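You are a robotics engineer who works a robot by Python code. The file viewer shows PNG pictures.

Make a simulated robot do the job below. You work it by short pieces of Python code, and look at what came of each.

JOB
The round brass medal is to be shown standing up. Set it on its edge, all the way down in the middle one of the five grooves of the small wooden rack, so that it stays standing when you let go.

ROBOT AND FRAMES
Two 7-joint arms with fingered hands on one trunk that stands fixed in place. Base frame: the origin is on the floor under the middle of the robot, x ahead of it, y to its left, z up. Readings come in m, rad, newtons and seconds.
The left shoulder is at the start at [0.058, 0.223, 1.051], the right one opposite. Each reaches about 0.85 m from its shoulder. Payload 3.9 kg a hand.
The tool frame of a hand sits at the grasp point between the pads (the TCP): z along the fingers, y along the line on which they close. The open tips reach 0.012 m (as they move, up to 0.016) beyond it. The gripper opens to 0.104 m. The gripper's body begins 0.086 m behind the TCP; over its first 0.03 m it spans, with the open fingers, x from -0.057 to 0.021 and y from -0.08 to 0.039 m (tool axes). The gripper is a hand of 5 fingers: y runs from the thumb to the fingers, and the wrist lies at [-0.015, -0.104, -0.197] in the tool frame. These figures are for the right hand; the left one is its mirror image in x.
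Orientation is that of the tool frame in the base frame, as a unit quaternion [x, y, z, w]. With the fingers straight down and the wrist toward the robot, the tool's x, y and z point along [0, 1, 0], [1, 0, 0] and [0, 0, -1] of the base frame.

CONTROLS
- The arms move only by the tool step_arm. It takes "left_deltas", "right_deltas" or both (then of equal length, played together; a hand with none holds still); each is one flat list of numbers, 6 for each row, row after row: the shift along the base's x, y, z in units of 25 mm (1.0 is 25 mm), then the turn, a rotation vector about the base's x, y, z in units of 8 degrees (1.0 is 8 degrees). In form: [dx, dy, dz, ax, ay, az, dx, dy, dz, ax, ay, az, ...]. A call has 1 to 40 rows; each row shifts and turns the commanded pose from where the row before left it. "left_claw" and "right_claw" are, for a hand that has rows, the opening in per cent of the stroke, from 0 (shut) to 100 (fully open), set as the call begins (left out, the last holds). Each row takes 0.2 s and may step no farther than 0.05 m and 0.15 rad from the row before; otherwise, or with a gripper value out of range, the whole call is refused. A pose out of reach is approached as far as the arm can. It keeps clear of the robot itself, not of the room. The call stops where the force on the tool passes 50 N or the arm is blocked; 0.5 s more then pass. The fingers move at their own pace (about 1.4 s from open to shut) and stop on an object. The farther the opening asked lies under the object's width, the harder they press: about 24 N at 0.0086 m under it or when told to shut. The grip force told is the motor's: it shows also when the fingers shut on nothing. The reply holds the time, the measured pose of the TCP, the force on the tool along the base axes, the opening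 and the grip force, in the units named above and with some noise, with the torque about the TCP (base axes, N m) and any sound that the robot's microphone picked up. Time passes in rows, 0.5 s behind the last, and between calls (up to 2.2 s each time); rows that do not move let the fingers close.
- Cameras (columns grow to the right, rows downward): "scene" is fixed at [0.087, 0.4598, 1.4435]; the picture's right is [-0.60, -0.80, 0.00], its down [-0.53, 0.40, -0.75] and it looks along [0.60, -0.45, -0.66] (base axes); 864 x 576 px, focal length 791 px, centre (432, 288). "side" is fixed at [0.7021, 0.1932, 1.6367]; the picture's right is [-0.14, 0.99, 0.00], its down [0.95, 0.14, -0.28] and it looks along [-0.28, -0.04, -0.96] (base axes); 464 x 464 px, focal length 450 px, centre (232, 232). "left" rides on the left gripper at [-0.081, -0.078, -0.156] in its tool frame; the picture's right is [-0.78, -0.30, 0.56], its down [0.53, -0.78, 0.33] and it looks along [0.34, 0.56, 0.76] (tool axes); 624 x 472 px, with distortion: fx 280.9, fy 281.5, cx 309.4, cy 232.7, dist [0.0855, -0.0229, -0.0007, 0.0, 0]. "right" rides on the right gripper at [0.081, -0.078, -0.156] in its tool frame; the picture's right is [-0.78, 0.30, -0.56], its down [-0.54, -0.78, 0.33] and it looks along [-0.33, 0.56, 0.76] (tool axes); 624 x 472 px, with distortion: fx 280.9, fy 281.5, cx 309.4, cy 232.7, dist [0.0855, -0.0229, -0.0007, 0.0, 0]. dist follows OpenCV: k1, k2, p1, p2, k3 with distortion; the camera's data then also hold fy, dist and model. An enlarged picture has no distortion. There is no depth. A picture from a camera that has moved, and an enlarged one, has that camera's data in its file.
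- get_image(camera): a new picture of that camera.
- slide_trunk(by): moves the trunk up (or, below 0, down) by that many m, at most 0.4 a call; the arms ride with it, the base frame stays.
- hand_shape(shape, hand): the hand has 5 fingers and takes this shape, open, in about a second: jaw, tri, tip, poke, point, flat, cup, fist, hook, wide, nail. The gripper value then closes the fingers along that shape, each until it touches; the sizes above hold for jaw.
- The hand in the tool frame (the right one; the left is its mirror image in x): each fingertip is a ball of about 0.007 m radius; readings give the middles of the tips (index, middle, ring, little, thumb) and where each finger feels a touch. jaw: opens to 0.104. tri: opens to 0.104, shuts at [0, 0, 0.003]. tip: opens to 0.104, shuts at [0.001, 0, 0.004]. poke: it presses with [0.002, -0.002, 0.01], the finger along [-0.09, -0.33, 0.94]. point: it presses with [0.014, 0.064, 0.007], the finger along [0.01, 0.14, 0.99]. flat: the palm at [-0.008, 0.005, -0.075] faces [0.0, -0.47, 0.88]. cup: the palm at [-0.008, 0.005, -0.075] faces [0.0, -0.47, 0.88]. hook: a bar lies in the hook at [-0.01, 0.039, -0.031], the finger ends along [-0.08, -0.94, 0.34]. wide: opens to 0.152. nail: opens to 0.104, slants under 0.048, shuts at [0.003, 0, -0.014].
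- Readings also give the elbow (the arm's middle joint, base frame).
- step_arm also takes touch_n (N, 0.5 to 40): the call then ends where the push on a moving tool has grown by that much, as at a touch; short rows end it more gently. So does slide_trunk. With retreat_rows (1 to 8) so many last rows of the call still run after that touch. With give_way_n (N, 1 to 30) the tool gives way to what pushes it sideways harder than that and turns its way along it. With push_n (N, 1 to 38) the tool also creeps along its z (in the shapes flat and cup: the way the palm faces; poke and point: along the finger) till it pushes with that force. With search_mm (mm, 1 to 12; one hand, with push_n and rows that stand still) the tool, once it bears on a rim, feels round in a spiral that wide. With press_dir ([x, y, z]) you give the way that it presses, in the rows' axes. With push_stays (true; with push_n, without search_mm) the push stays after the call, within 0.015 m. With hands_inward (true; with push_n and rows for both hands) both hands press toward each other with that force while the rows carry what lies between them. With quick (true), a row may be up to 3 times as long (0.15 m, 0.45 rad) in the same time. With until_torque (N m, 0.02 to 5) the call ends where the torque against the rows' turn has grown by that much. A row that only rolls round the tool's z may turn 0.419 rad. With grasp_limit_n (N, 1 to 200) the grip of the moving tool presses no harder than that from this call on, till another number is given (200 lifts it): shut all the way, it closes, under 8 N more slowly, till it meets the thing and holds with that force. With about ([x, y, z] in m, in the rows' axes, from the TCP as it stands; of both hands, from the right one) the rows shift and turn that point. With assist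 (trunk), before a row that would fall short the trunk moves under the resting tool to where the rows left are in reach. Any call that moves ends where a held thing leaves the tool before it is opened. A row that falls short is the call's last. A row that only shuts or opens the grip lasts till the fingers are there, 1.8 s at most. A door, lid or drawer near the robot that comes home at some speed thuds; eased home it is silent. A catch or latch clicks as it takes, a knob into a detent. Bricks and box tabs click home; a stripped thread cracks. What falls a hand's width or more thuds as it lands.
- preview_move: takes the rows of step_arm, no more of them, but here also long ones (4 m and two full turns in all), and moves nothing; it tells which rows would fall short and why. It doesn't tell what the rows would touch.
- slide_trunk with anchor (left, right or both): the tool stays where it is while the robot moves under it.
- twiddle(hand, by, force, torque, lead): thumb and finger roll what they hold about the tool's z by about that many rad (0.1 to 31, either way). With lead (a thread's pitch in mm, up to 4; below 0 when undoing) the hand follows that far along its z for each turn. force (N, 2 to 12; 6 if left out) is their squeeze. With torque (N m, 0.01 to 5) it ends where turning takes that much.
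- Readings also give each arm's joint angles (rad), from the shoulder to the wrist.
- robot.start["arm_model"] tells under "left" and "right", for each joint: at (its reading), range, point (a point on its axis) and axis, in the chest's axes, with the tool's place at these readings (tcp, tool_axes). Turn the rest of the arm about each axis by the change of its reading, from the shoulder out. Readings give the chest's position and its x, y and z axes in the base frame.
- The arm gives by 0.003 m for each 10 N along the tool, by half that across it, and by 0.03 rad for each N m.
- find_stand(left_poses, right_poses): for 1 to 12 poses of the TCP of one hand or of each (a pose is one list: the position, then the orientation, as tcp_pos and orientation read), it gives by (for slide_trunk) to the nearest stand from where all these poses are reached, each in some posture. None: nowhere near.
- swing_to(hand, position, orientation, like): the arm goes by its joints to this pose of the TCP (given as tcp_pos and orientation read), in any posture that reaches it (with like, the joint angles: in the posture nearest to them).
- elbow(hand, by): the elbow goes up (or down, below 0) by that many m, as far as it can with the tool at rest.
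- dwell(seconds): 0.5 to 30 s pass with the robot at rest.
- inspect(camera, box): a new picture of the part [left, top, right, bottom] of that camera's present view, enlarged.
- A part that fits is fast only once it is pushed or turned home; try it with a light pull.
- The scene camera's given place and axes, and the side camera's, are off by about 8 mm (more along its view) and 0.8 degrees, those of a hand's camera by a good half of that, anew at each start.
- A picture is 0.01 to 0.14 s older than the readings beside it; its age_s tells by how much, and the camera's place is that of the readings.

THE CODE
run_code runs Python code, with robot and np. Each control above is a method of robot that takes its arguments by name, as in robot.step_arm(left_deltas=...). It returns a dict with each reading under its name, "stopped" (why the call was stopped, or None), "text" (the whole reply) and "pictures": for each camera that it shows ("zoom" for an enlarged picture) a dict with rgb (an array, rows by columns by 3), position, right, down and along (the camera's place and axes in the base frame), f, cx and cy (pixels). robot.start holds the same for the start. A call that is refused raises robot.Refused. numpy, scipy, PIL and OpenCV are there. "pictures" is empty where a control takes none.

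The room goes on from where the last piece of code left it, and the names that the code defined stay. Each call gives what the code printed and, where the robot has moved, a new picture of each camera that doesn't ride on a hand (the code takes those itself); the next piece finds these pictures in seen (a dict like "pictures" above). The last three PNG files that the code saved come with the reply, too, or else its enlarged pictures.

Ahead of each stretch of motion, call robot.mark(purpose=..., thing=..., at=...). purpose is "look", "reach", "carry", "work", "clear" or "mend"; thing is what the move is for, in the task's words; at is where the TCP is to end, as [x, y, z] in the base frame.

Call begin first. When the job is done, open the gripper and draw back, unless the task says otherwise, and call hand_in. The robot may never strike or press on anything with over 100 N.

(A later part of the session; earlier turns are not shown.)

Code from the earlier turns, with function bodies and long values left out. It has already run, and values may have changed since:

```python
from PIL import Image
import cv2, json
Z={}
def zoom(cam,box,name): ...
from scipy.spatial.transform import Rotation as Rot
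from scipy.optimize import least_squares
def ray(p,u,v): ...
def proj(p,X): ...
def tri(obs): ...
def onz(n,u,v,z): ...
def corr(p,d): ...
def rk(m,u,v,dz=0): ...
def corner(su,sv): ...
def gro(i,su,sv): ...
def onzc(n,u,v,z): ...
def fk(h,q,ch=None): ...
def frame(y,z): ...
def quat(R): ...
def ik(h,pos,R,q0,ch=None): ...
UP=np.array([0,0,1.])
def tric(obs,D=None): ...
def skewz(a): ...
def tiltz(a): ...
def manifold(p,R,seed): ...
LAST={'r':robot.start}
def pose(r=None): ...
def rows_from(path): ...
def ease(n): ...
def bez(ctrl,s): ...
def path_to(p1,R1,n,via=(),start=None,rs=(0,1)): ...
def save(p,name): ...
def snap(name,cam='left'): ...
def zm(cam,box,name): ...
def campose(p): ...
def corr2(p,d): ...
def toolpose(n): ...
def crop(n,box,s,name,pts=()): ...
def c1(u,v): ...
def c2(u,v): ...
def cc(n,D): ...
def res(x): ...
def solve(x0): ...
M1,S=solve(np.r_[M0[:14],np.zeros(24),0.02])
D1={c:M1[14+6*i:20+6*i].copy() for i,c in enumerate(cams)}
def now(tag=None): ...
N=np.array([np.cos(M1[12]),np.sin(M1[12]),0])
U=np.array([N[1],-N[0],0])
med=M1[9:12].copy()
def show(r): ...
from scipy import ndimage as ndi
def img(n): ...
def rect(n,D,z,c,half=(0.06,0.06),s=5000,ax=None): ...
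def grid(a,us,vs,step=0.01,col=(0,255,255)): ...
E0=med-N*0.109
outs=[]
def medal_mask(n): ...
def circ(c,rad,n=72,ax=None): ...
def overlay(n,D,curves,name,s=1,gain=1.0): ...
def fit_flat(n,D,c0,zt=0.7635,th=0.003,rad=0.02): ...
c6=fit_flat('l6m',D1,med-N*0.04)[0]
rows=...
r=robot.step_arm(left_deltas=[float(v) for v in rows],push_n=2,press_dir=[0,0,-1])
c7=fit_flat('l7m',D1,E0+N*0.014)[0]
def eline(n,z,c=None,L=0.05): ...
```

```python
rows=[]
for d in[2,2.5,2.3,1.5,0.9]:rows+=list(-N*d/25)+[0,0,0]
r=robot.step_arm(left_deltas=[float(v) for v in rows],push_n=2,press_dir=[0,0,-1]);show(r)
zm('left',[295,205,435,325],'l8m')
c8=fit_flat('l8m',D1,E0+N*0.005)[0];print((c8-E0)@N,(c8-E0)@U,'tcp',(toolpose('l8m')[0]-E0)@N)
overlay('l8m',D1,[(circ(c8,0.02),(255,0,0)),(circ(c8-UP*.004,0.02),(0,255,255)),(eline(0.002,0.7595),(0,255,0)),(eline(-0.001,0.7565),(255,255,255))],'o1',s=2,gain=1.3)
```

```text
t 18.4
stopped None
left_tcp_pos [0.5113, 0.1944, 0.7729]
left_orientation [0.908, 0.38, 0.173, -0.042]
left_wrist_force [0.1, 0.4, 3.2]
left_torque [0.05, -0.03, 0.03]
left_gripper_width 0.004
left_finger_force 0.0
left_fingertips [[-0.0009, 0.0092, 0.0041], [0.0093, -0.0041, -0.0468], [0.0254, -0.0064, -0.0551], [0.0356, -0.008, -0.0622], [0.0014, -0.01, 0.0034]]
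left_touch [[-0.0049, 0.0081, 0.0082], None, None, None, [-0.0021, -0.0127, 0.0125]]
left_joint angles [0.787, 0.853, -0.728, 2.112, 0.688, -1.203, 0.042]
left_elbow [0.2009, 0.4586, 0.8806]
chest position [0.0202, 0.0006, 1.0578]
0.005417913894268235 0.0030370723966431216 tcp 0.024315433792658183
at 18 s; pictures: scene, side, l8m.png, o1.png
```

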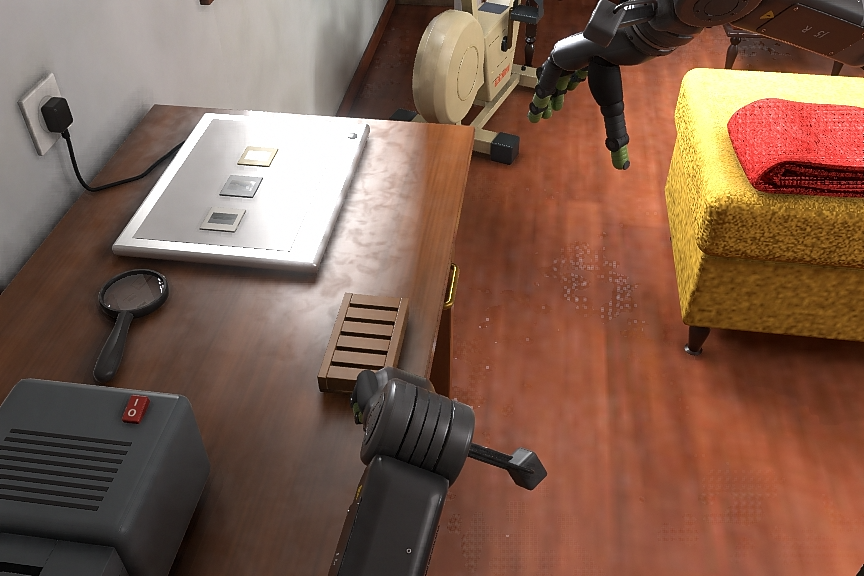

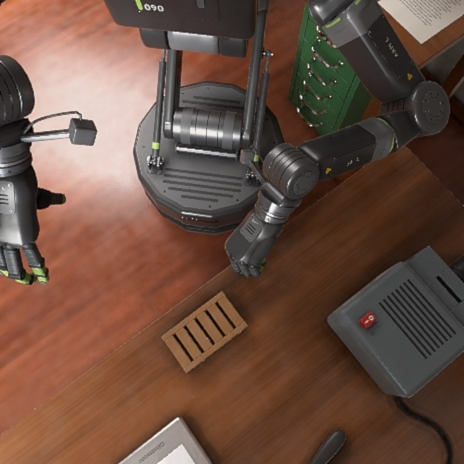

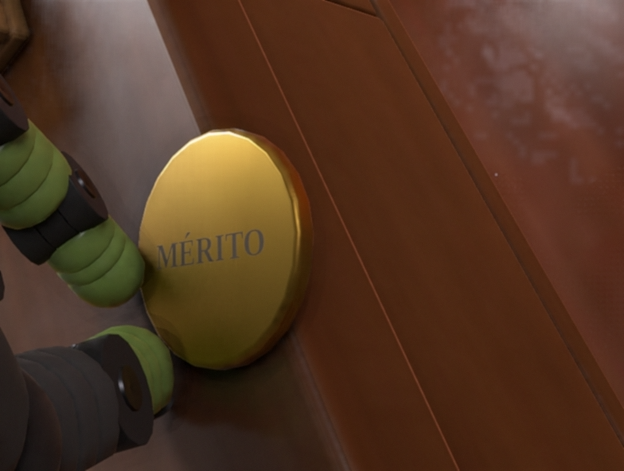

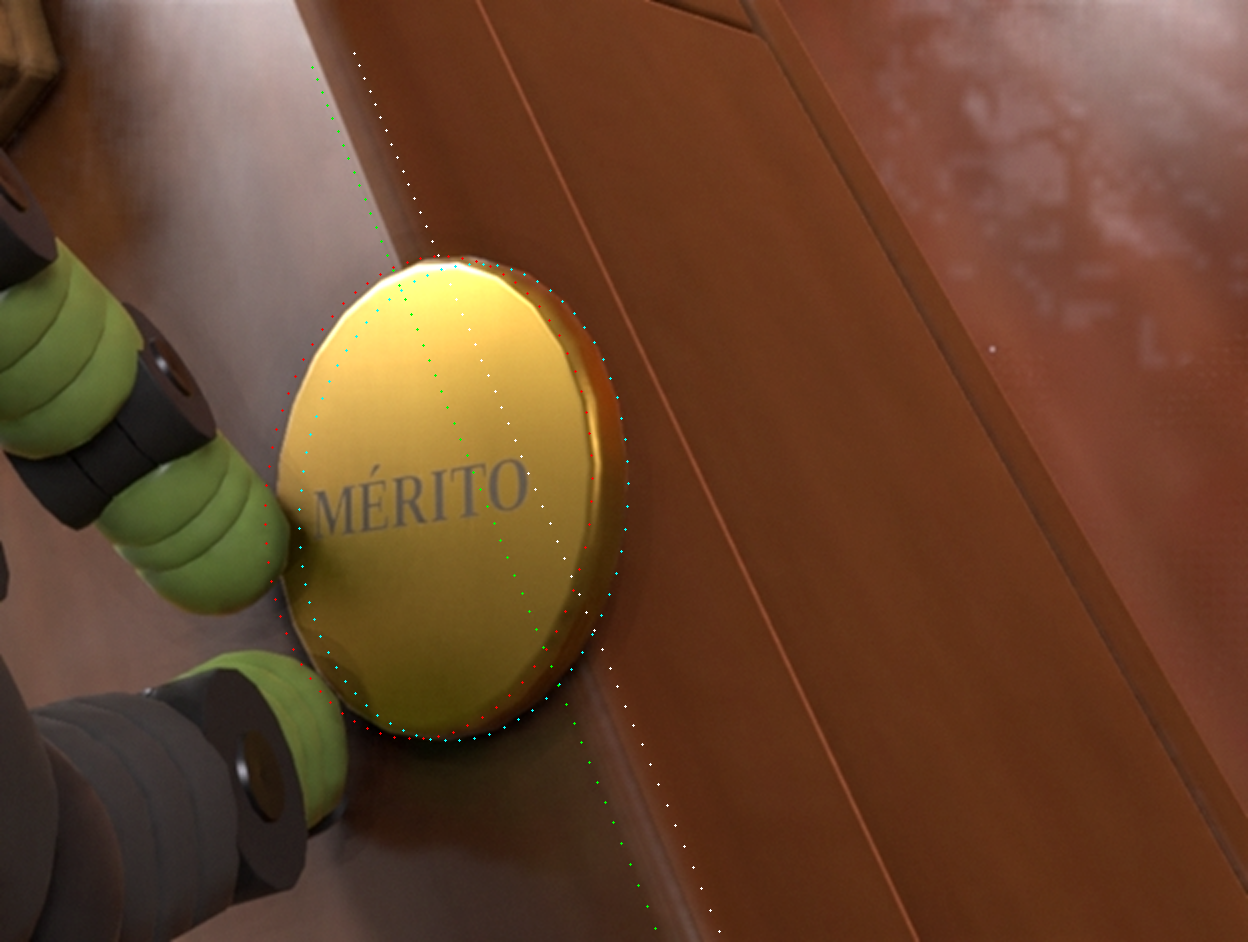

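```python
import itertools
ZD=0.760
HP=np.array(list(itertools.product([-0.024,0.058],[-0.068,0,0.065],[-0.129,-0.08,-0.04]))+list(itertools.product([-0.02,0.058],[-0.03,0.045],[-0.012]))+list(itertools.product([-0.008,0.008],[-0.026,0.026],[0.016]))
 +[np.array([-0.081,-0.078,-0.156])+0.028*np.array(d) for d in itertools.product([-1,1],repeat=3)])
def clear(p,R,mc):
    X=p+HP@R.T;n=(X-E0)@N+0.001;h=X[:,2]-ZD
    dd=np.where((n>0)&(h<0),-np.minimum(n,-h),np.hypot(np.maximum(-n,0),np.maximum(h,0)))
    rr=np.linalg.norm((X-mc)[:,:2],axis=1)-0.02;dm=np.hypot(np.maximum(rr,0),np.maximum(abs(X[:,2]-0.762)-0.002,0))
    return round(dd.min()*1000),round(dm.min()*1000)
mc=E0+N*0.004+U*0.003;mc[2]=0.762
Rp=frame(-UP,skewz(30))
st=toolpose('l8m')
pre=mc-N*0.045;pre[2]=0.762
p1=st[0]-N*0.0012
pa=[st,(st[0]-N*0.0007,st[1]),(p1,st[1]),(p1,st[1]),(p1+N*0.002+UP*0.003,st[1]),(p1+N*0.004+UP*0.012,st[1])]
s2=pa[-1]
pb=path_to(pre,Rp,19,start=s2,via=[s2[0]+UP*0.075,pre-N*0.035+UP*0.09,pre-N*0.03+UP*0.005])
for p,R in pb:print(np.round([(p-E0)@N,(p-E0)@U,p[2]],3),clear(p,R,mc))
rowsA=rows_from(pa);rowsB=rows_from(pb)
print(np.abs(np.linalg.norm(np.array(rowsB).reshape(-1,6)[:,3:],axis=1)).max()*np.radians(8))
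print(robot.preview_move(left_deltas=rowsA+rowsB)['text'])
q=np.array(LAST['r']['left_joint angles'])
for p,R in pb[::3]+[pb[-1]]:
    q,e=ik('left',p,R,q);print(np.round(q,2),round(e,3),fk('left',q)[2][3],fk('left',q)[2][6])
```

```text
[0.027 0.001 0.784] (5, 13)
[0.027 0.001 0.793] (15, 17)
[0.025 0.001 0.803] (24, 22)
[0.02  0.001 0.812] (32, 29)
[0.014 0.001 0.82 ] (39, 35)
[0.006 0.001 0.827] (44, 40)
[-0.004  0.002  0.831] (46, 42)
[-0.015  0.002  0.832] (48, 42)
[-0.026  0.002  0.83 ] (50, 41)
[-0.036  0.002  0.826] (51, 39)
[-0.044  0.002  0.819] (51, 38)
[-0.051  0.003  0.811] (51, 36)
[-0.055  0.003  0.801] (50, 35)
[-0.057  0.003  0.792] (48, 34)
[-0.057  0.003  0.783] (46, 32)
[-0.055  0.003  0.775] (42, 31)
[-0.052  0.003  0.769] (37, 29)
[-0.048  0.003  0.765] (32, 28)
[-0.044  0.003  0.763] (27, 26)
[-0.041  0.003  0.762] (22, 25)
0.14629024707676186
every row is in reach
left fingertips at the last pose, as now bent (base frame): [[0.469, 0.15, 0.752], [0.422, 0.127, 0.765], [0.419, 0.109, 0.768], [0.415, 0.097, 0.769], [0.468, 0.148, 0.771]]
[ 0.81  0.86 -0.72  2.11  0.72 -1.22  0.03] 0.0 [0.2052 0.4614 0.8807] [0.4292 0.2265 0.9294]
[ 0.96  0.82 -0.8   2.15  0.74 -1.39 -0.12] 0.0 [0.2334 0.4527 0.8961] [0.425  0.2043 0.9596]
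[ 1.1   0.74 -0.95  2.21  0.7  -1.6  -0.3 ] 0.0 [0.2683 0.4312 0.9097] [0.4041 0.1615 0.9761]
[ 1.2   0.63 -1.17  2.27  0.58 -1.77 -0.49] 0.0 [0.2979 0.4008 0.9154] [0.3713 0.1133 0.9593]
[ 1.25  0.55 -1.44  2.27  0.42 -1.86 -0.7 ] 0.0 [0.3143 0.3768 0.9159] [0.3418 0.0825 0.9146]
[ 1.29  0.52 -1.69  2.24  0.27 -1.86 -0.91] 0.0 [0.3211 0.3688 0.9203] [0.3258 0.0779 0.867 ]
[ 1.34  0.53 -1.86  2.21  0.18 -1.83 -1.08] 0.0 [0.3246 0.3718 0.9312] [0.3218 0.0892 0.8381]
[ 1.35  0.54 -1.89  2.21  0.16 -1.82 -1.12] 0.0 [0.3253 0.3735 0.935 ] [0.3217 0.0933 0.8333]
at 18 s; pictures: scene, side
```

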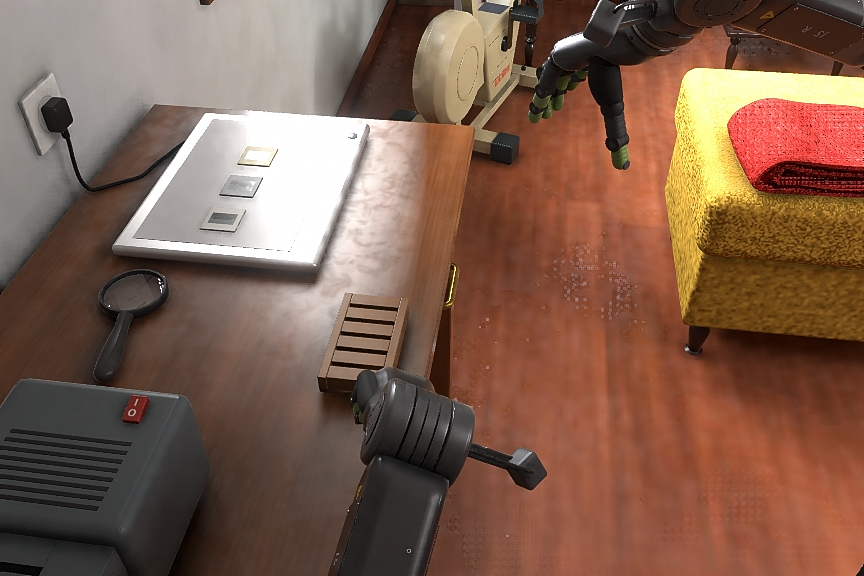

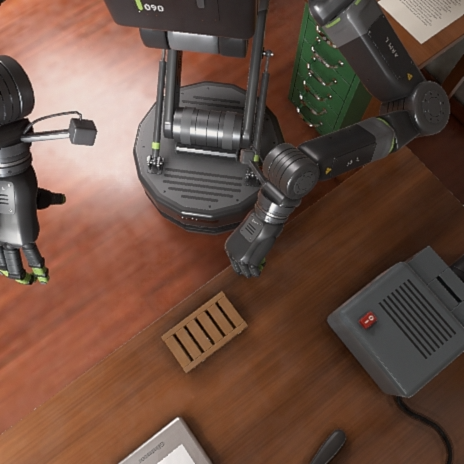

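```python
r=robot.step_arm(left_deltas=rowsA);show(r)
robot.mark(purpose='reach',thing='round brass medal',at=[float(v) for v in mc-N*0.018])
r=robot.step_arm(left_deltas=rowsB,left_claw=20);show(r)
print(pre,quat(Rp))
snap('l9');zm('side',[228,250,306,328],'s9');zm('left',[245,215,405,345],'l9m');
```

```text
t 20.0
stopped None
left_tcp_pos [0.5119, 0.1986, 0.7847]
left_orientation [0.908, 0.38, 0.172, -0.042]
left_wrist_force [0.5, -0.7, 0.5]
left_torque [0.0, 0.01, 0.05]
left_gripper_width 0.0055
left_finger_force 0.0
left_fingertips [[-0.0029, 0.0054, 0.003], [0.0093, -0.0039, -0.0495], [0.0251, -0.0064, -0.0576], [0.0358, -0.0076, -0.0646], [-0.0009, -0.0046, 0.0025]]
left_joint angles [0.81, 0.86, -0.716, 2.119, 0.721, -1.223, 0.035]
left_elbow [0.2047, 0.462, 0.8841]
chest position [0.0204, 0.0005, 1.0578]
t 24.5
stopped None
left_tcp_pos [0.4659, 0.1487, 0.7617]
left_orientation [-0.561, 0.431, -0.431, 0.561]
left_wrist_force [-0.1, -0.3, 0.2]
left_torque [0.01, 0.01, 0.0]
left_gripper_width 0.02
left_finger_force 0.0
left_fingertips [[-0.0002, 0.0175, 0.0037], [0.0088, -0.005, -0.047], [0.0248, -0.007, -0.0558], [0.0356, -0.0085, -0.0617], [-0.0003, -0.0181, 0.0034]]
left_joint angles [1.335, 0.539, -1.885, 2.21, 0.147, -1.822, -1.127]
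left_elbow [0.3226, 0.3764, 0.9357]
chest position [0.0196, -0.0003, 1.0582]
[0.4658 0.1475 0.762 ] [ 0.5611 -0.4303  0.4303 -0.5611]
at 24 s; pictures: scene, side, l9.png, s9.png, l9m.png
```

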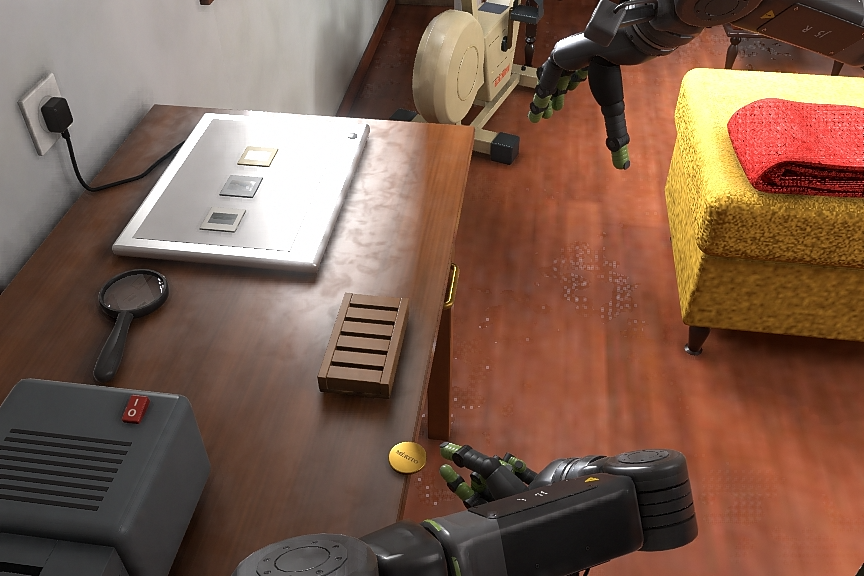

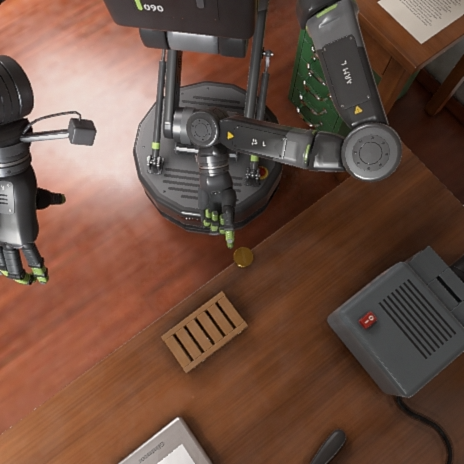

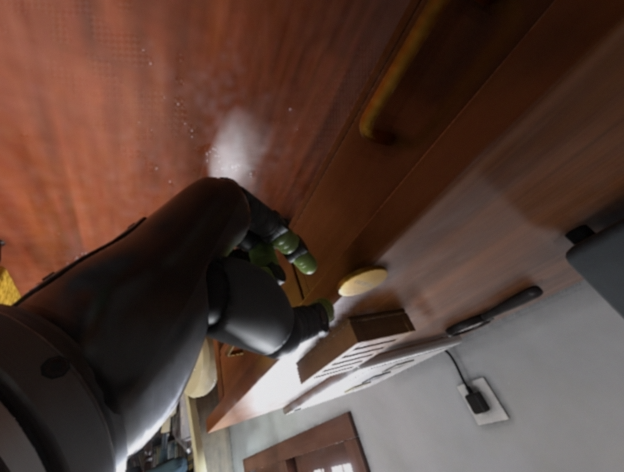

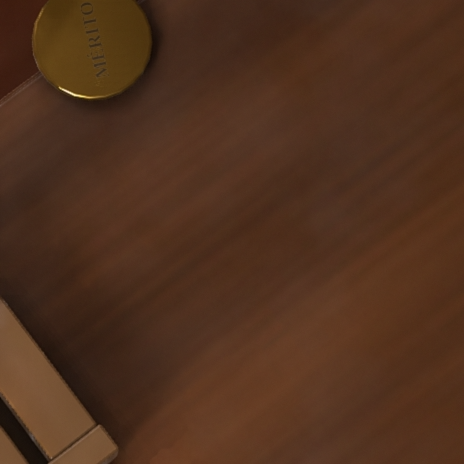

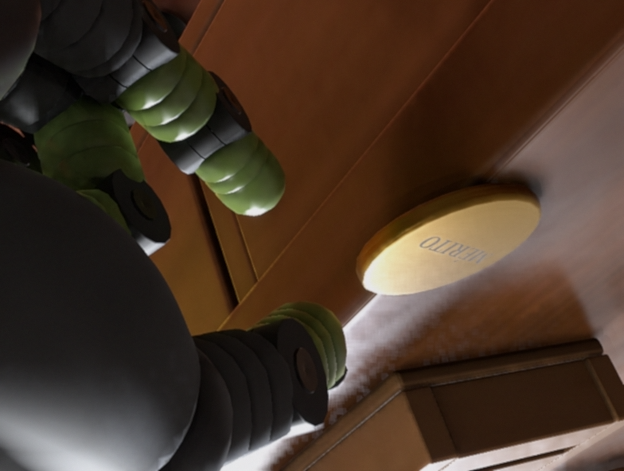

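```python
zm('side',[200,208,278,286],'s9');zm('scene',[365,415,509,511],'c9')
for n in['s9','c9']:
    c,a,b=fit_flat(n,D1,mc);print(n,(c-E0)@N,(c-E0)@U,a,b)
pt,Rt=toolpose('l9m');print('tcp',(pt-E0)@N,(pt-E0)@U,pt[2])
ft9=np.array(LAST['r']['left_fingertips'])[[0,4]];TW=pt+ft9@Rt.T
c9=fit_flat('s9',D1,mc)[0]
def ball(n,D,X,rad=0.007):
    p=cc(n,D);d=X-p['position'];d/=np.linalg.norm(d);a=np.cross(d,[0.3,0.2,1]);a/=np.linalg.norm(a);return circ(X,rad,24,(a,np.cross(d,a)))
for n,s in[('s9',2),('c9',1),('l9m',2)]:
    overlay(n,D1,[(circ(c9,0.02),(255,0,0)),(circ(c9-UP*.004,0.02),(0,255,255)),(eline(0.002,0.7598),(0,255,0)),(eline(-0.001,0.7568),(255,255,255)),(ball(n,D1,TW[0]),(255,0,255)),(ball(n,D1,TW[1]),(255,255,0))],'o_'+n,s=s,gain=1.4)
```

```text
s9 0.0016645724300609354 0.002867497884325972 0.8610513677720554 0.42508160270258943
c9 0.002802659448386748 0.0029979453717505493 3.656965585465655 7.792385608110515
tcp -0.04162895862057153 0.002660852706609097 0.760984625383509
at 24 s; pictures: o_s9.png, o_c9.png, o_l9m.png
```

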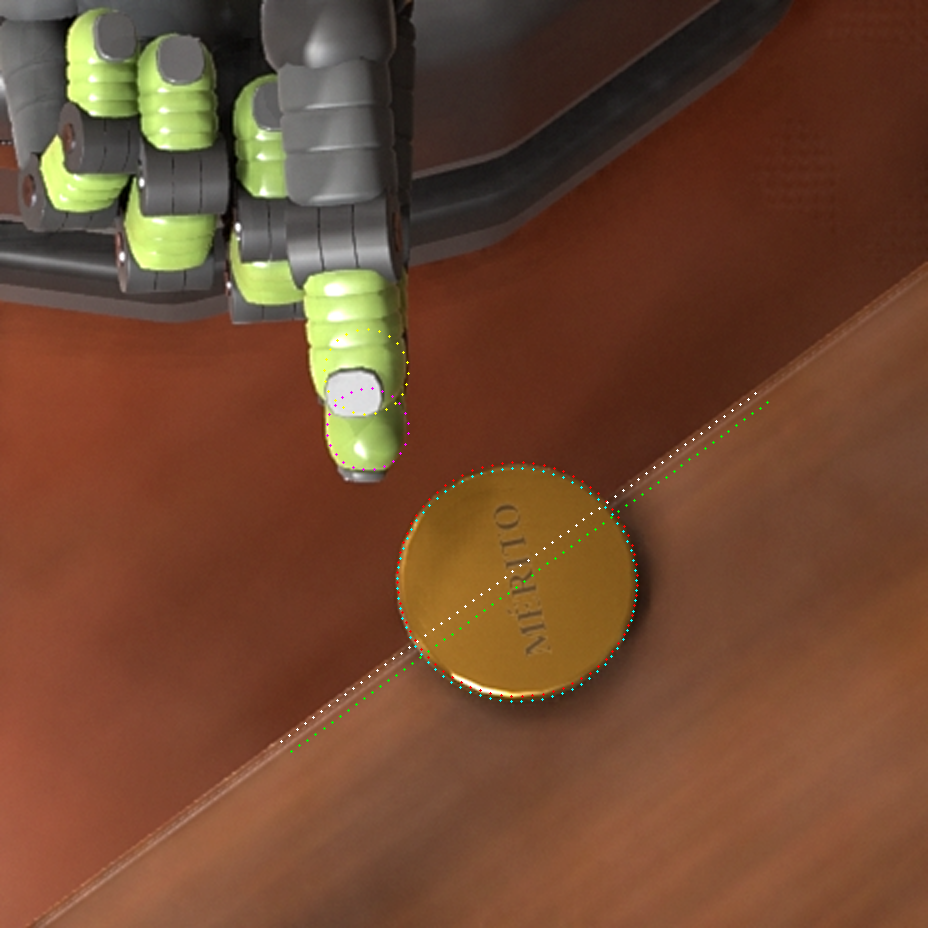

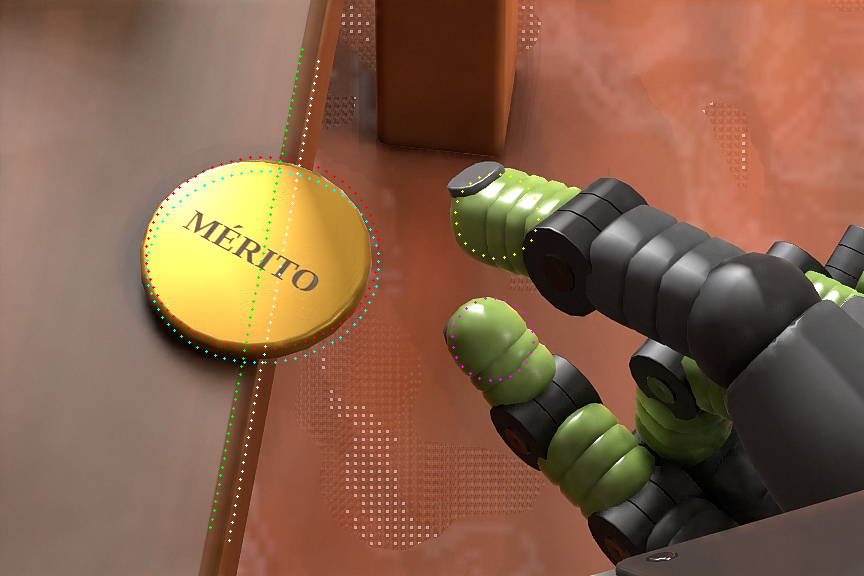

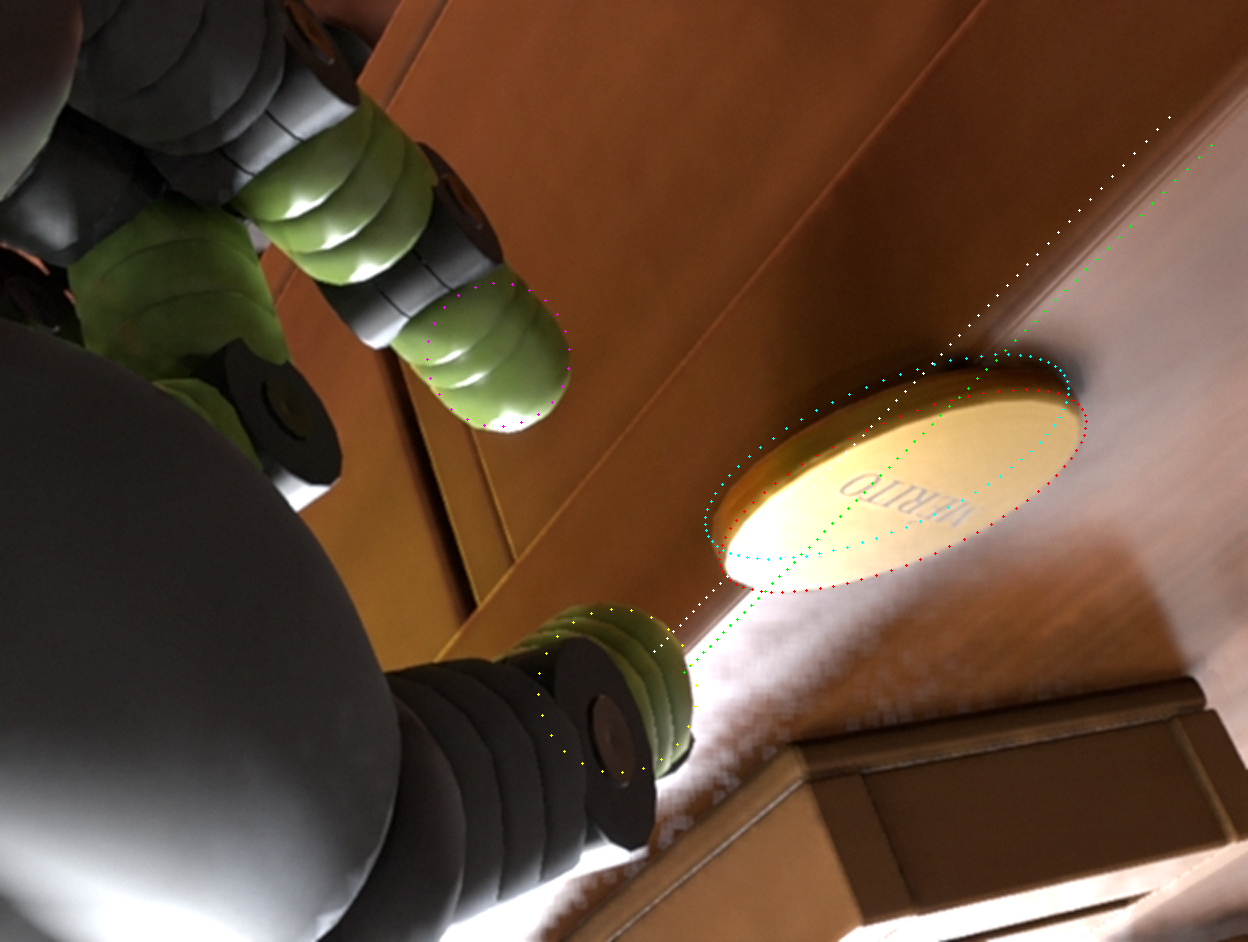

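```python
st=toolpose('l9m')
tg=E0+N*(-0.0153)+U*0.0017;tg[2]=0.7634
pa=path_to(tg,Rp,7,start=(st[0]+UP*0.0003,st[1]))
r=robot.step_arm(left_deltas=rows_from(pa),touch_n=2.5);show(r)
zm('side',[200,208,278,286],'s10');zm('scene',[350,415,494,511],'c10');zm('left',[245,215,405,345],'l10m')
pt,Rt=toolpose('l10m');print('tcp',(pt-E0)@N,(pt-E0)@U,pt[2])
```

```text
t 26.5
stopped None
left_tcp_pos [0.4839, 0.1667, 0.7637]
left_orientation [0.561, -0.43, 0.431, -0.561]
left_wrist_force [-0.3, 0.1, 0.3]
left_torque [0.03, -0.01, 0.02]
left_gripper_width 0.02
left_finger_force 0.0
left_fingertips [[-0.0002, 0.0175, 0.0037], [0.0088, -0.005, -0.047], [0.0248, -0.007, -0.0558], [0.0356, -0.0085, -0.0617], [-0.0003, -0.0181, 0.0034]]
left_joint angles [1.379, 0.6, -1.894, 2.192, 0.166, -1.735, -1.143]
left_elbow [0.3186, 0.3941, 0.9497]
chest position [0.0196, -0.0002, 1.0583]
tcp -0.013740404395812252 0.004520926086621351 0.7631940860130945
at 26 s; pictures: scene, side, s10.png, c10.png, l10m.png
```

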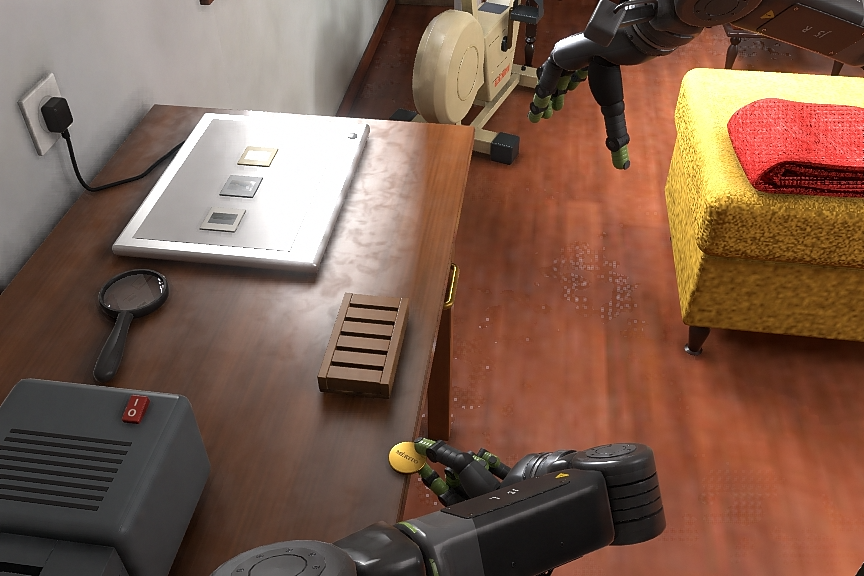

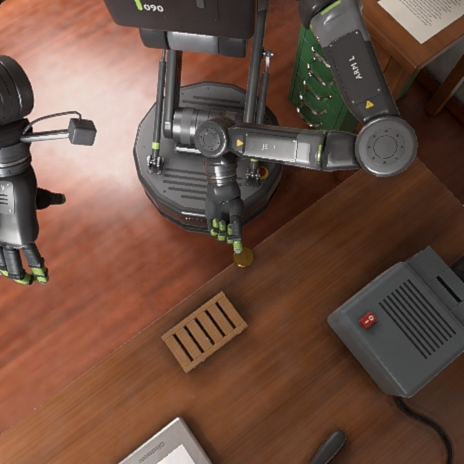

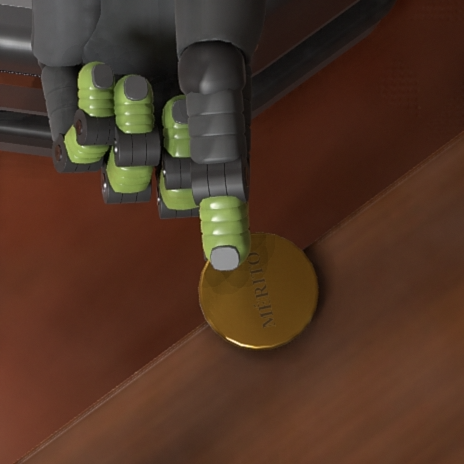

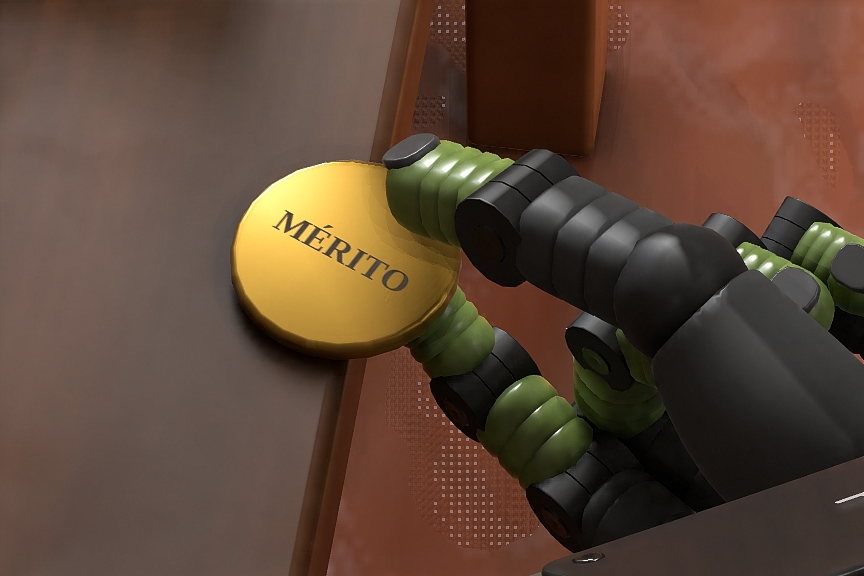

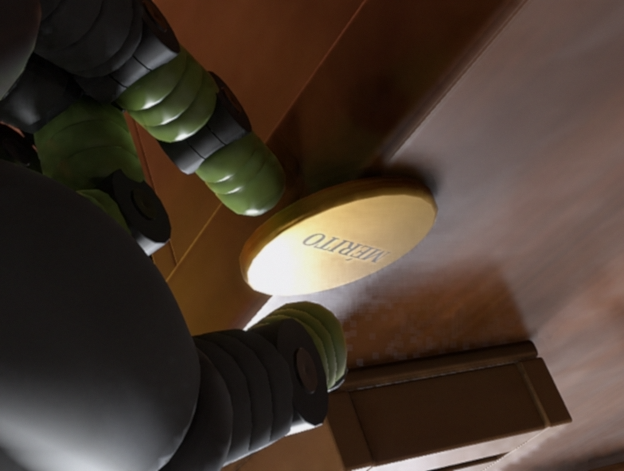

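```python
r=robot.step_arm(left_deltas=[0,0,0,0,0,0],left_claw=0,grasp_limit_n=7.5);show(r)
zm('side',[200,208,278,286],'s11');zm('scene',[350,415,494,511],'c11');zm('left',[245,215,405,345],'l11m')
```

```text
t 27.8
stopped None
left_tcp_pos [0.4837, 0.1667, 0.7635]
left_orientation [0.561, -0.43, 0.431, -0.56]
left_wrist_force [-0.3, -0.1, 0.6]
left_torque [0.01, -0.03, 0.01]
left_gripper_width 0.0002
left_finger_force 7.8
left_fingertips [[-0.0022, 0.0053, 0.0046], [0.0081, -0.0026, -0.05], [0.0238, -0.0071, -0.0581], [0.0358, -0.0084, -0.0646], [0.0001, -0.0108, 0.0026]]
left_touch [[-0.0006, -0.0008, 0.004], None, None, None, [-0.0001, -0.0041, 0.0033]]
left_joint angles [1.379, 0.6, -1.894, 2.192, 0.166, -1.735, -1.143]
left_elbow [0.3186, 0.3941, 0.9497]
chest position [0.0196, -0.0002, 1.0583]
at 28 s; pictures: scene, side, s11.png, c11.png, l11m.png
```

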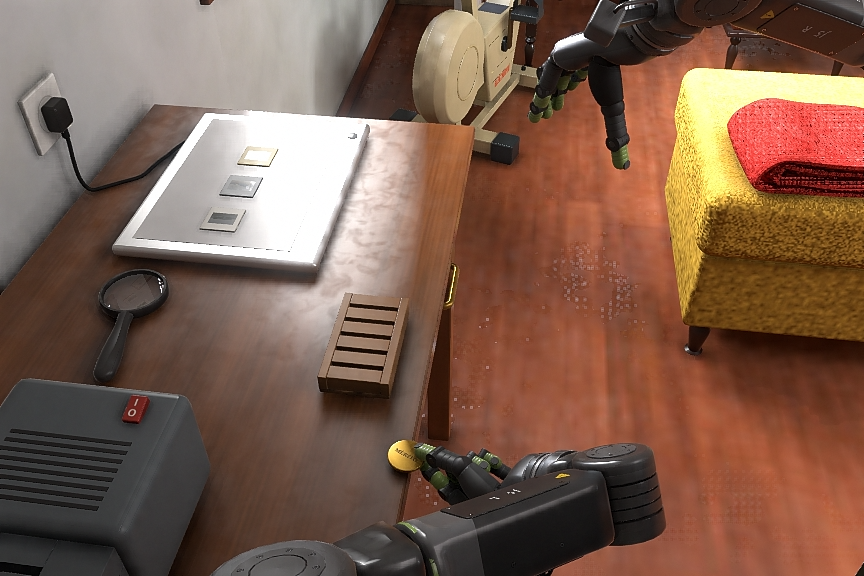

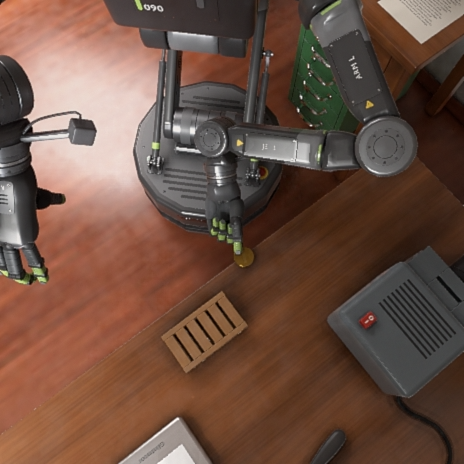

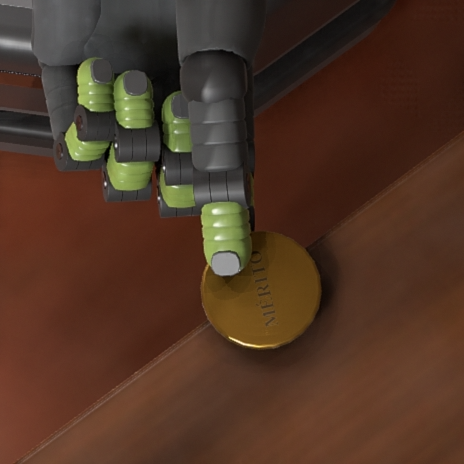

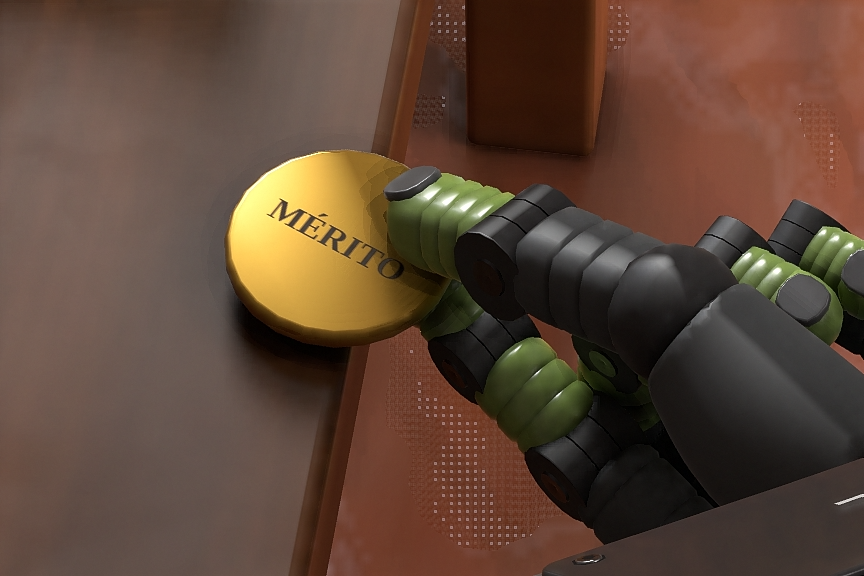

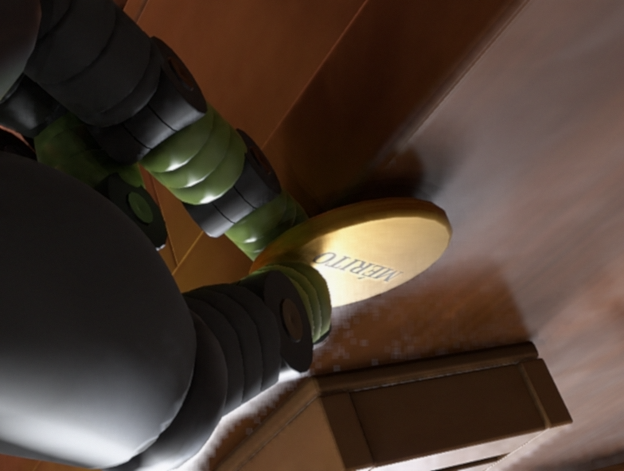

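```python
RAD=0.0198;TH=0.0036;BV=0.0008
def medal_pts(c,nrm,k=96):
    a=np.cross(nrm,[0.31,0.2,0.9]) if abs(nrm[2])<0.8 else np.cross(nrm,[1,0,0]);a/=np.linalg.norm(a);b=np.cross(nrm,a)
    out=[]
    for s in(1,-1):
        for ang in(0,30,60,90):
            t=np.radians(ang);out.append(circ(c+nrm*s*(TH/2-BV+BV*np.sin(t)),RAD-BV+BV*np.cos(t),k,(a,b)))
    return np.vstack(out)
def sil(p,c,nrm):
    Q=proj(p,medal_pts(c,nrm)).astype(np.float32);return cv2.convexHull(Q)[:,0].astype(float)
def sdist(H,pts):
    A=H;B=np.roll(H,-1,0);E=B-A;L=np.linalg.norm(E,axis=1);ok=L>1e-6;A=A[ok];E=E[ok]/L[ok,None]
    nn=np.stack([E[:,1],-E[:,0]],1);nn*=np.sign(((A-H.mean(0))*nn).sum(1))[:,None]
    return np.max(((pts[:,None]-A[None])*nn[None]).sum(2),1)
def edges(n,p,c,nrm,w,excl):
    H=sil(p,c,nrm);Hc=np.vstack([H,H[:1]]);s=np.r_[0,np.cumsum(np.linalg.norm(np.diff(Hc,axis=0),axis=1))]
    t=np.linspace(0,s[-1],70,endpoint=False);f=lambda t:np.stack([np.interp(t%s[-1],s,Hc[:,0]),np.interp(t%s[-1],s,Hc[:,1])],1)
    P_=f(t);T=f(t+4)-f(t-4);T/=np.linalg.norm(T,axis=1)[:,None];nn=np.stack([T[:,1],-T[:,0]],1);nn*=np.sign(((P_-H.mean(0))*nn).sum(1))[:,None]
    a=ndi.gaussian_filter(img(n),(0.8,0.8,0));out=[];ds=np.arange(-w,w+.01,0.25)
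    for q,d in zip(P_,nn):
        if excl(q):continue
        L=q+ds[:,None]*d;v=np.stack([ndi.map_coordinates(a[...,k],[L[:,1],L[:,0]],order=1,mode='nearest') for k in range(3)],1)
        g=np.linalg.norm(np.gradient(np.sqrt(v+5),axis=0),axis=1);i=np.argmax(g)
        if 1<i<len(ds)-2:out.append(L[i])
    return np.array(out)
def fit3(views,c0,n0,ws=(10,5,3),prior=None):
    a=np.cross(n0,[0.31,0.2,0.9]) if abs(n0[2])<0.8 else np.cross(n0,[1,0,0]);a/=np.linalg.norm(a);b=np.cross(n0,a)
    def un(x):
        nr=n0+a*x[3]+b*x[4];return c0+x[:3]*0.02,nr/np.linalg.norm(nr)
    x=np.zeros(5);Cs={n:cc(n,D1) for n in views}
    for w in ws:
        Es={n:edges(n,Cs[n],*un(x),w,views[n]) for n in views}
        def f(x):
            c,nr=un(x);r=[sdist(sil(Cs[n],c,nr),Es[n]) for n in views]
            if prior:r.append(x*prior)
            return np.concatenate(r)
        s=least_squares(f,x,loss='soft_l1',diff_step=None,jac='3-point',x_scale=0.05) if False else least_squares(lambda y:f(y-1),x+1,loss='soft_l1',diff_step=2e-3);x=s.x-1
    c,nr=un(x)
    for n in views:
        d=sdist(sil(Cs[n],c,nr),Es[n]);print(n,len(d),np.median(d).round(2),d.std().round(2))
        im=np.clip(img(n)*1.3,0,255).astype(np.uint8);im=cv2.resize(im,None,fx=2,fy=2,interpolation=cv2.INTER_CUBIC)
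        cv2.polylines(im,[np.round((sil(Cs[n],c,nr)+.5)*2-.5).astype(np.int32)],True,(255,0,0),1)
        for u,v in Es[n]:cv2.circle(im,(int(u*2+1),int(v*2+1)),2,(0,255,255),-1)
        Q=(sil(Cs[n],c,nr)*2);x0,y0=np.maximum(Q.min(0)-70,0).astype(int);x1,y1=(Q.max(0)+70).astype(int)
        Image.fromarray(im[y0:y1,x0:x1]).save('f_'+n+'.png')
    return c,nr
V={'s11':lambda q:q[0]<257 and q[1]<282,'c11':lambda q:q[0]>380 and q[1]<330,'l11m':lambda q:q[0]<338 and q[1]>215}
cm,nm=fit3(V,c9+np.array([0,0,0.003])+N*0.001,UP-N*0.03)
pt,Rt=pose();pt=(pt+toolpose('l11m')[0])/2
print(cm,nm,'tool',Rt.T@(cm-pt),Rt.T@nm)
```

```text
s11 55 0.19 0.91
c11 35 -0.46 1.25
l11m 36 -0.02 1.25
[0.4964 0.1788 0.766 ] [-0.004  -0.0961  0.9954] tool [-0.0092 -0.0028  0.0144] [ 0.0938 -0.9952 -0.0289]
at 28 s; pictures: f_s11.png, f_c11.png, f_l11m.png
```

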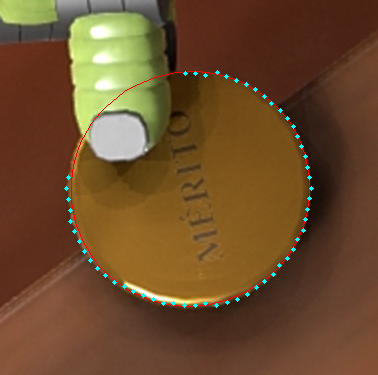

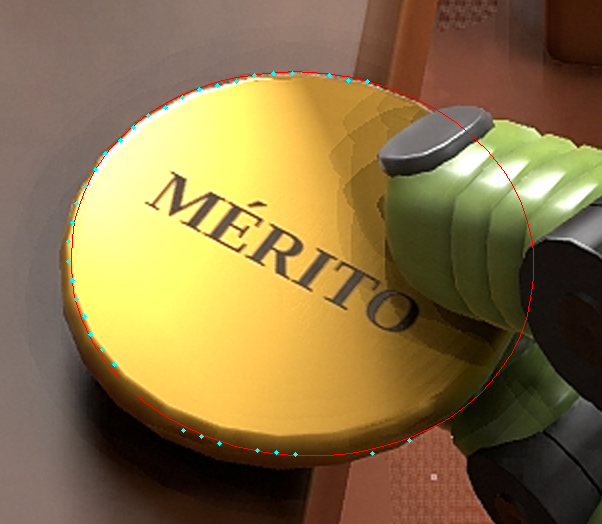

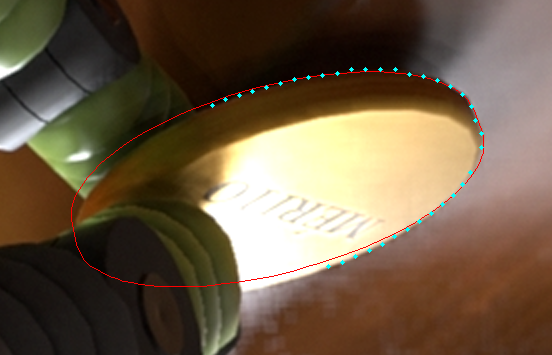

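```python
mct=np.array([-0.0092,-0.0025,0.0144]);mnt=np.array([-0.06,0.998,0.01]);mnt/=np.linalg.norm(mnt)
rackc=rk(M1[:9],0,0);RU=np.array([np.cos(M1[2]),np.sin(M1[2]),0]);RN=np.cross(UP,RU)
def align(a,b):
    v=np.cross(a,b);s=np.linalg.norm(v);return Rot.from_rotvec(v/s*np.arctan2(s,a@b)).as_matrix() if s>1e-9 else np.eye(3)
Ri=frame(RU,tiltz(37));Ri=align(Ri@mnt,RU)@Ri
hovp=rackc+UP*(0.02+0.014)-Ri@mct
st=pose()
pc=path_to(hovp,Ri,21,start=st,via=[st[0]+UP*0.10,st[0]+UP*0.13+N*0.07+U*0.03,hovp+UP*0.05],rs=(0.04,0.97))
MP=mct+circ(np.zeros(3),0.02,16,(np.array([1.,0,0]),np.array([0,0,1.])))
HP2=np.vstack([HP[~((abs(HP[:,1])==0.026)&(HP[:,2]==0.016))],list(itertools.product([-0.008,0.008],[-0.018,0.015],[0.013])),MP])
def clear2(p,R):
    X=p+HP2@R.T;n=(X-E0)@N+0.001;h=X[:,2]-ZD
    dd=np.where((n>0)&(h<0),-np.minimum(n,-h),np.hypot(np.maximum(-n,0),np.maximum(h,0)))
    d=X-rackc;dr=np.linalg.norm(np.stack([np.maximum(abs(d@RU)-0.07,0),np.maximum(abs(d@RN)-0.04,0),np.maximum(d[:,2],0)],1),axis=1)
    return round(dd.min()*1000),round(dr.min()*1000)
for p,R in pc:print(np.round([(p-E0)@N,(p-E0)@U,p[2]],3),clear2(p,R))
rowsC=rows_from(pc);print(np.linalg.norm(np.array(rowsC).reshape(-1,6)[:,3:],axis=1).max()*np.radians(8))
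print(robot.preview_move(left_deltas=rowsC+[0,0,-1.4,0,0,0])['text'])
q=np.array(LAST['r']['left_joint angles'])
for p,R in pc[::3]:
    q,e=ik('left',p,R,q);print(np.round(q,2),round(e,3),fk('left',q)[2][3],fk('left',q)[2][6])
```

```text
[-0.015  0.002  0.764] (-1, 64)
[-0.015  0.002  0.774] (-1, 64)
[-0.013  0.003  0.786] (11, 64)
[-0.011  0.004  0.799] (15, 64)
[-0.008  0.006  0.812] (16, 67)
[-0.003  0.01   0.825] (23, 67)
[0.003 0.015 0.837] (32, 67)
[0.011 0.022 0.848] (42, 68)
[0.019 0.031 0.858] (52, 66)
[0.027 0.041 0.865] (59, 58)
[0.035 0.053 0.87 ] (67, 54)
[0.043 0.067 0.874] (75, 56)
[0.05  0.08  0.876] (82, 59)
[0.056 0.094 0.875] (85, 60)
[0.062 0.108 0.873] (81, 56)
[0.066 0.12  0.87 ] (76, 51)
[0.069 0.13  0.865] (70, 45)
[0.071 0.138 0.86 ] (64, 38)
[0.072 0.144 0.854] (57, 32)
[0.073 0.148 0.847] (51, 25)
[0.074 0.15  0.842] (45, 19)
[0.074 0.151 0.836] (39, 14)
0.1326760280919553
every row is in reach
left fingertips at the last pose, as now bent (base frame): [[0.655, 0.122, 0.797], [0.631, 0.112, 0.847], [0.633, 0.12, 0.862], [0.636, 0.125, 0.875], [0.644, 0.132, 0.799]]
[ 1.38  0.61 -1.89  2.19  0.17 -1.73 -1.15] 0.0 [0.3182 0.3934 0.9471] [0.3394 0.1128 0.8349]
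[ 1.42  0.63 -1.78  2.25  0.26 -1.76 -1.1 ] 0.0 [0.3187 0.3998 0.9599] [0.3467 0.1119 0.8754]
[ 1.44  0.66 -1.58  2.24  0.41 -1.73 -0.94] 0.0 [0.317  0.4068 0.9694] [0.373  0.1127 0.926 ]
[ 1.43  0.65 -1.39  2.13  0.52 -1.66 -0.76] 0.0 [0.319  0.4049 0.9718] [0.4172 0.1147 0.9681]
[ 1.4   0.59 -1.23  1.95  0.56 -1.55 -0.55] 0.0 [0.3263 0.3899 0.9633] [0.4691 0.1141 0.9918]
[ 1.35  0.52 -1.12  1.78  0.53 -1.45 -0.33] 0.0 [0.3322 0.3693 0.9463] [0.5125 0.1122 0.9946]
[ 1.27  0.47 -1.03  1.69  0.46 -1.35 -0.11] 0.0 [0.3299 0.3559 0.9245] [0.5356 0.114  0.9817]
[ 1.21  0.46 -0.99  1.67  0.41 -1.3   0.01] 0.0 [0.3231 0.3532 0.9083] [0.5404 0.1177 0.9646]
at 28 s; pictures: scene, side
```

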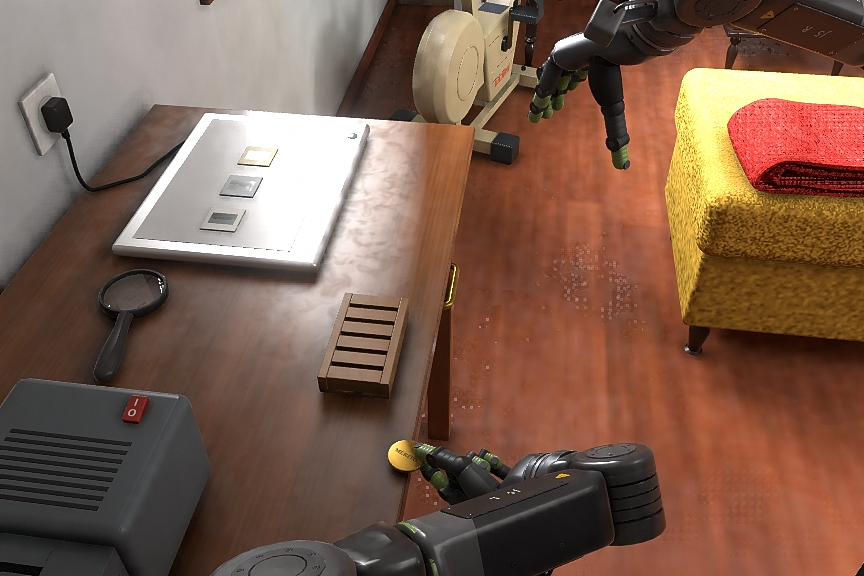

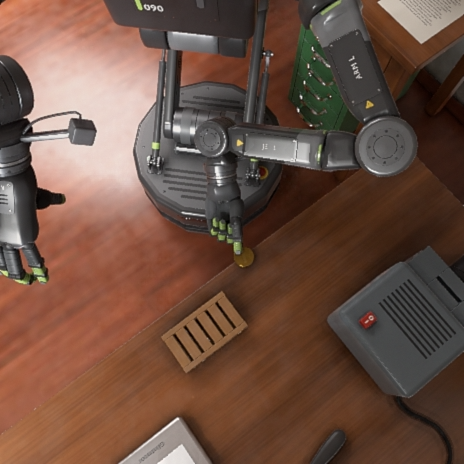

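```python
robot.mark(purpose='carry',thing='round brass medal',at=[float(v) for v in hovp-UP*0.034])
r=robot.step_arm(left_deltas=rowsC);show(r);print(hovp,quat(Ri))
snap('l12');zm('side',[165,293,243,371],'s12');zm('scene',[295,270,439,366],'c12');zm('left',[265,205,425,335],'l12m')
```

```text
t 33.1
stopped None
left_tcp_pos [0.6517, 0.1261, 0.8366]
left_orientation [0.867, 0.384, 0.298, -0.108]
left_wrist_force [0.9, 0.4, -0.5]
left_torque [0.0, -0.01, 0.0]
left_gripper_width 0.0001
left_finger_force 7.8
left_fingertips [[-0.0022, 0.0029, 0.0039], [0.01, -0.003, -0.0589], [0.0246, -0.0043, -0.066], [0.0373, -0.0045, -0.0705], [-0.0001, -0.0118, 0.0023]]
left_touch [[-0.0014, -0.0021, 0.0036], None, None, None, [-0.0009, -0.0053, 0.0028]]
left_joint angles [1.204, 0.463, -0.986, 1.676, 0.414, -1.304, 0.003]
left_elbow [0.3217, 0.353, 0.9073]
chest position [0.0209, 0.0, 1.0575]
[0.6514 0.1243 0.8363] [ 0.8659  0.3866  0.2986 -0.1078]
at 33 s; pictures: scene, side, s12.png, c12.png, l12m.png
```

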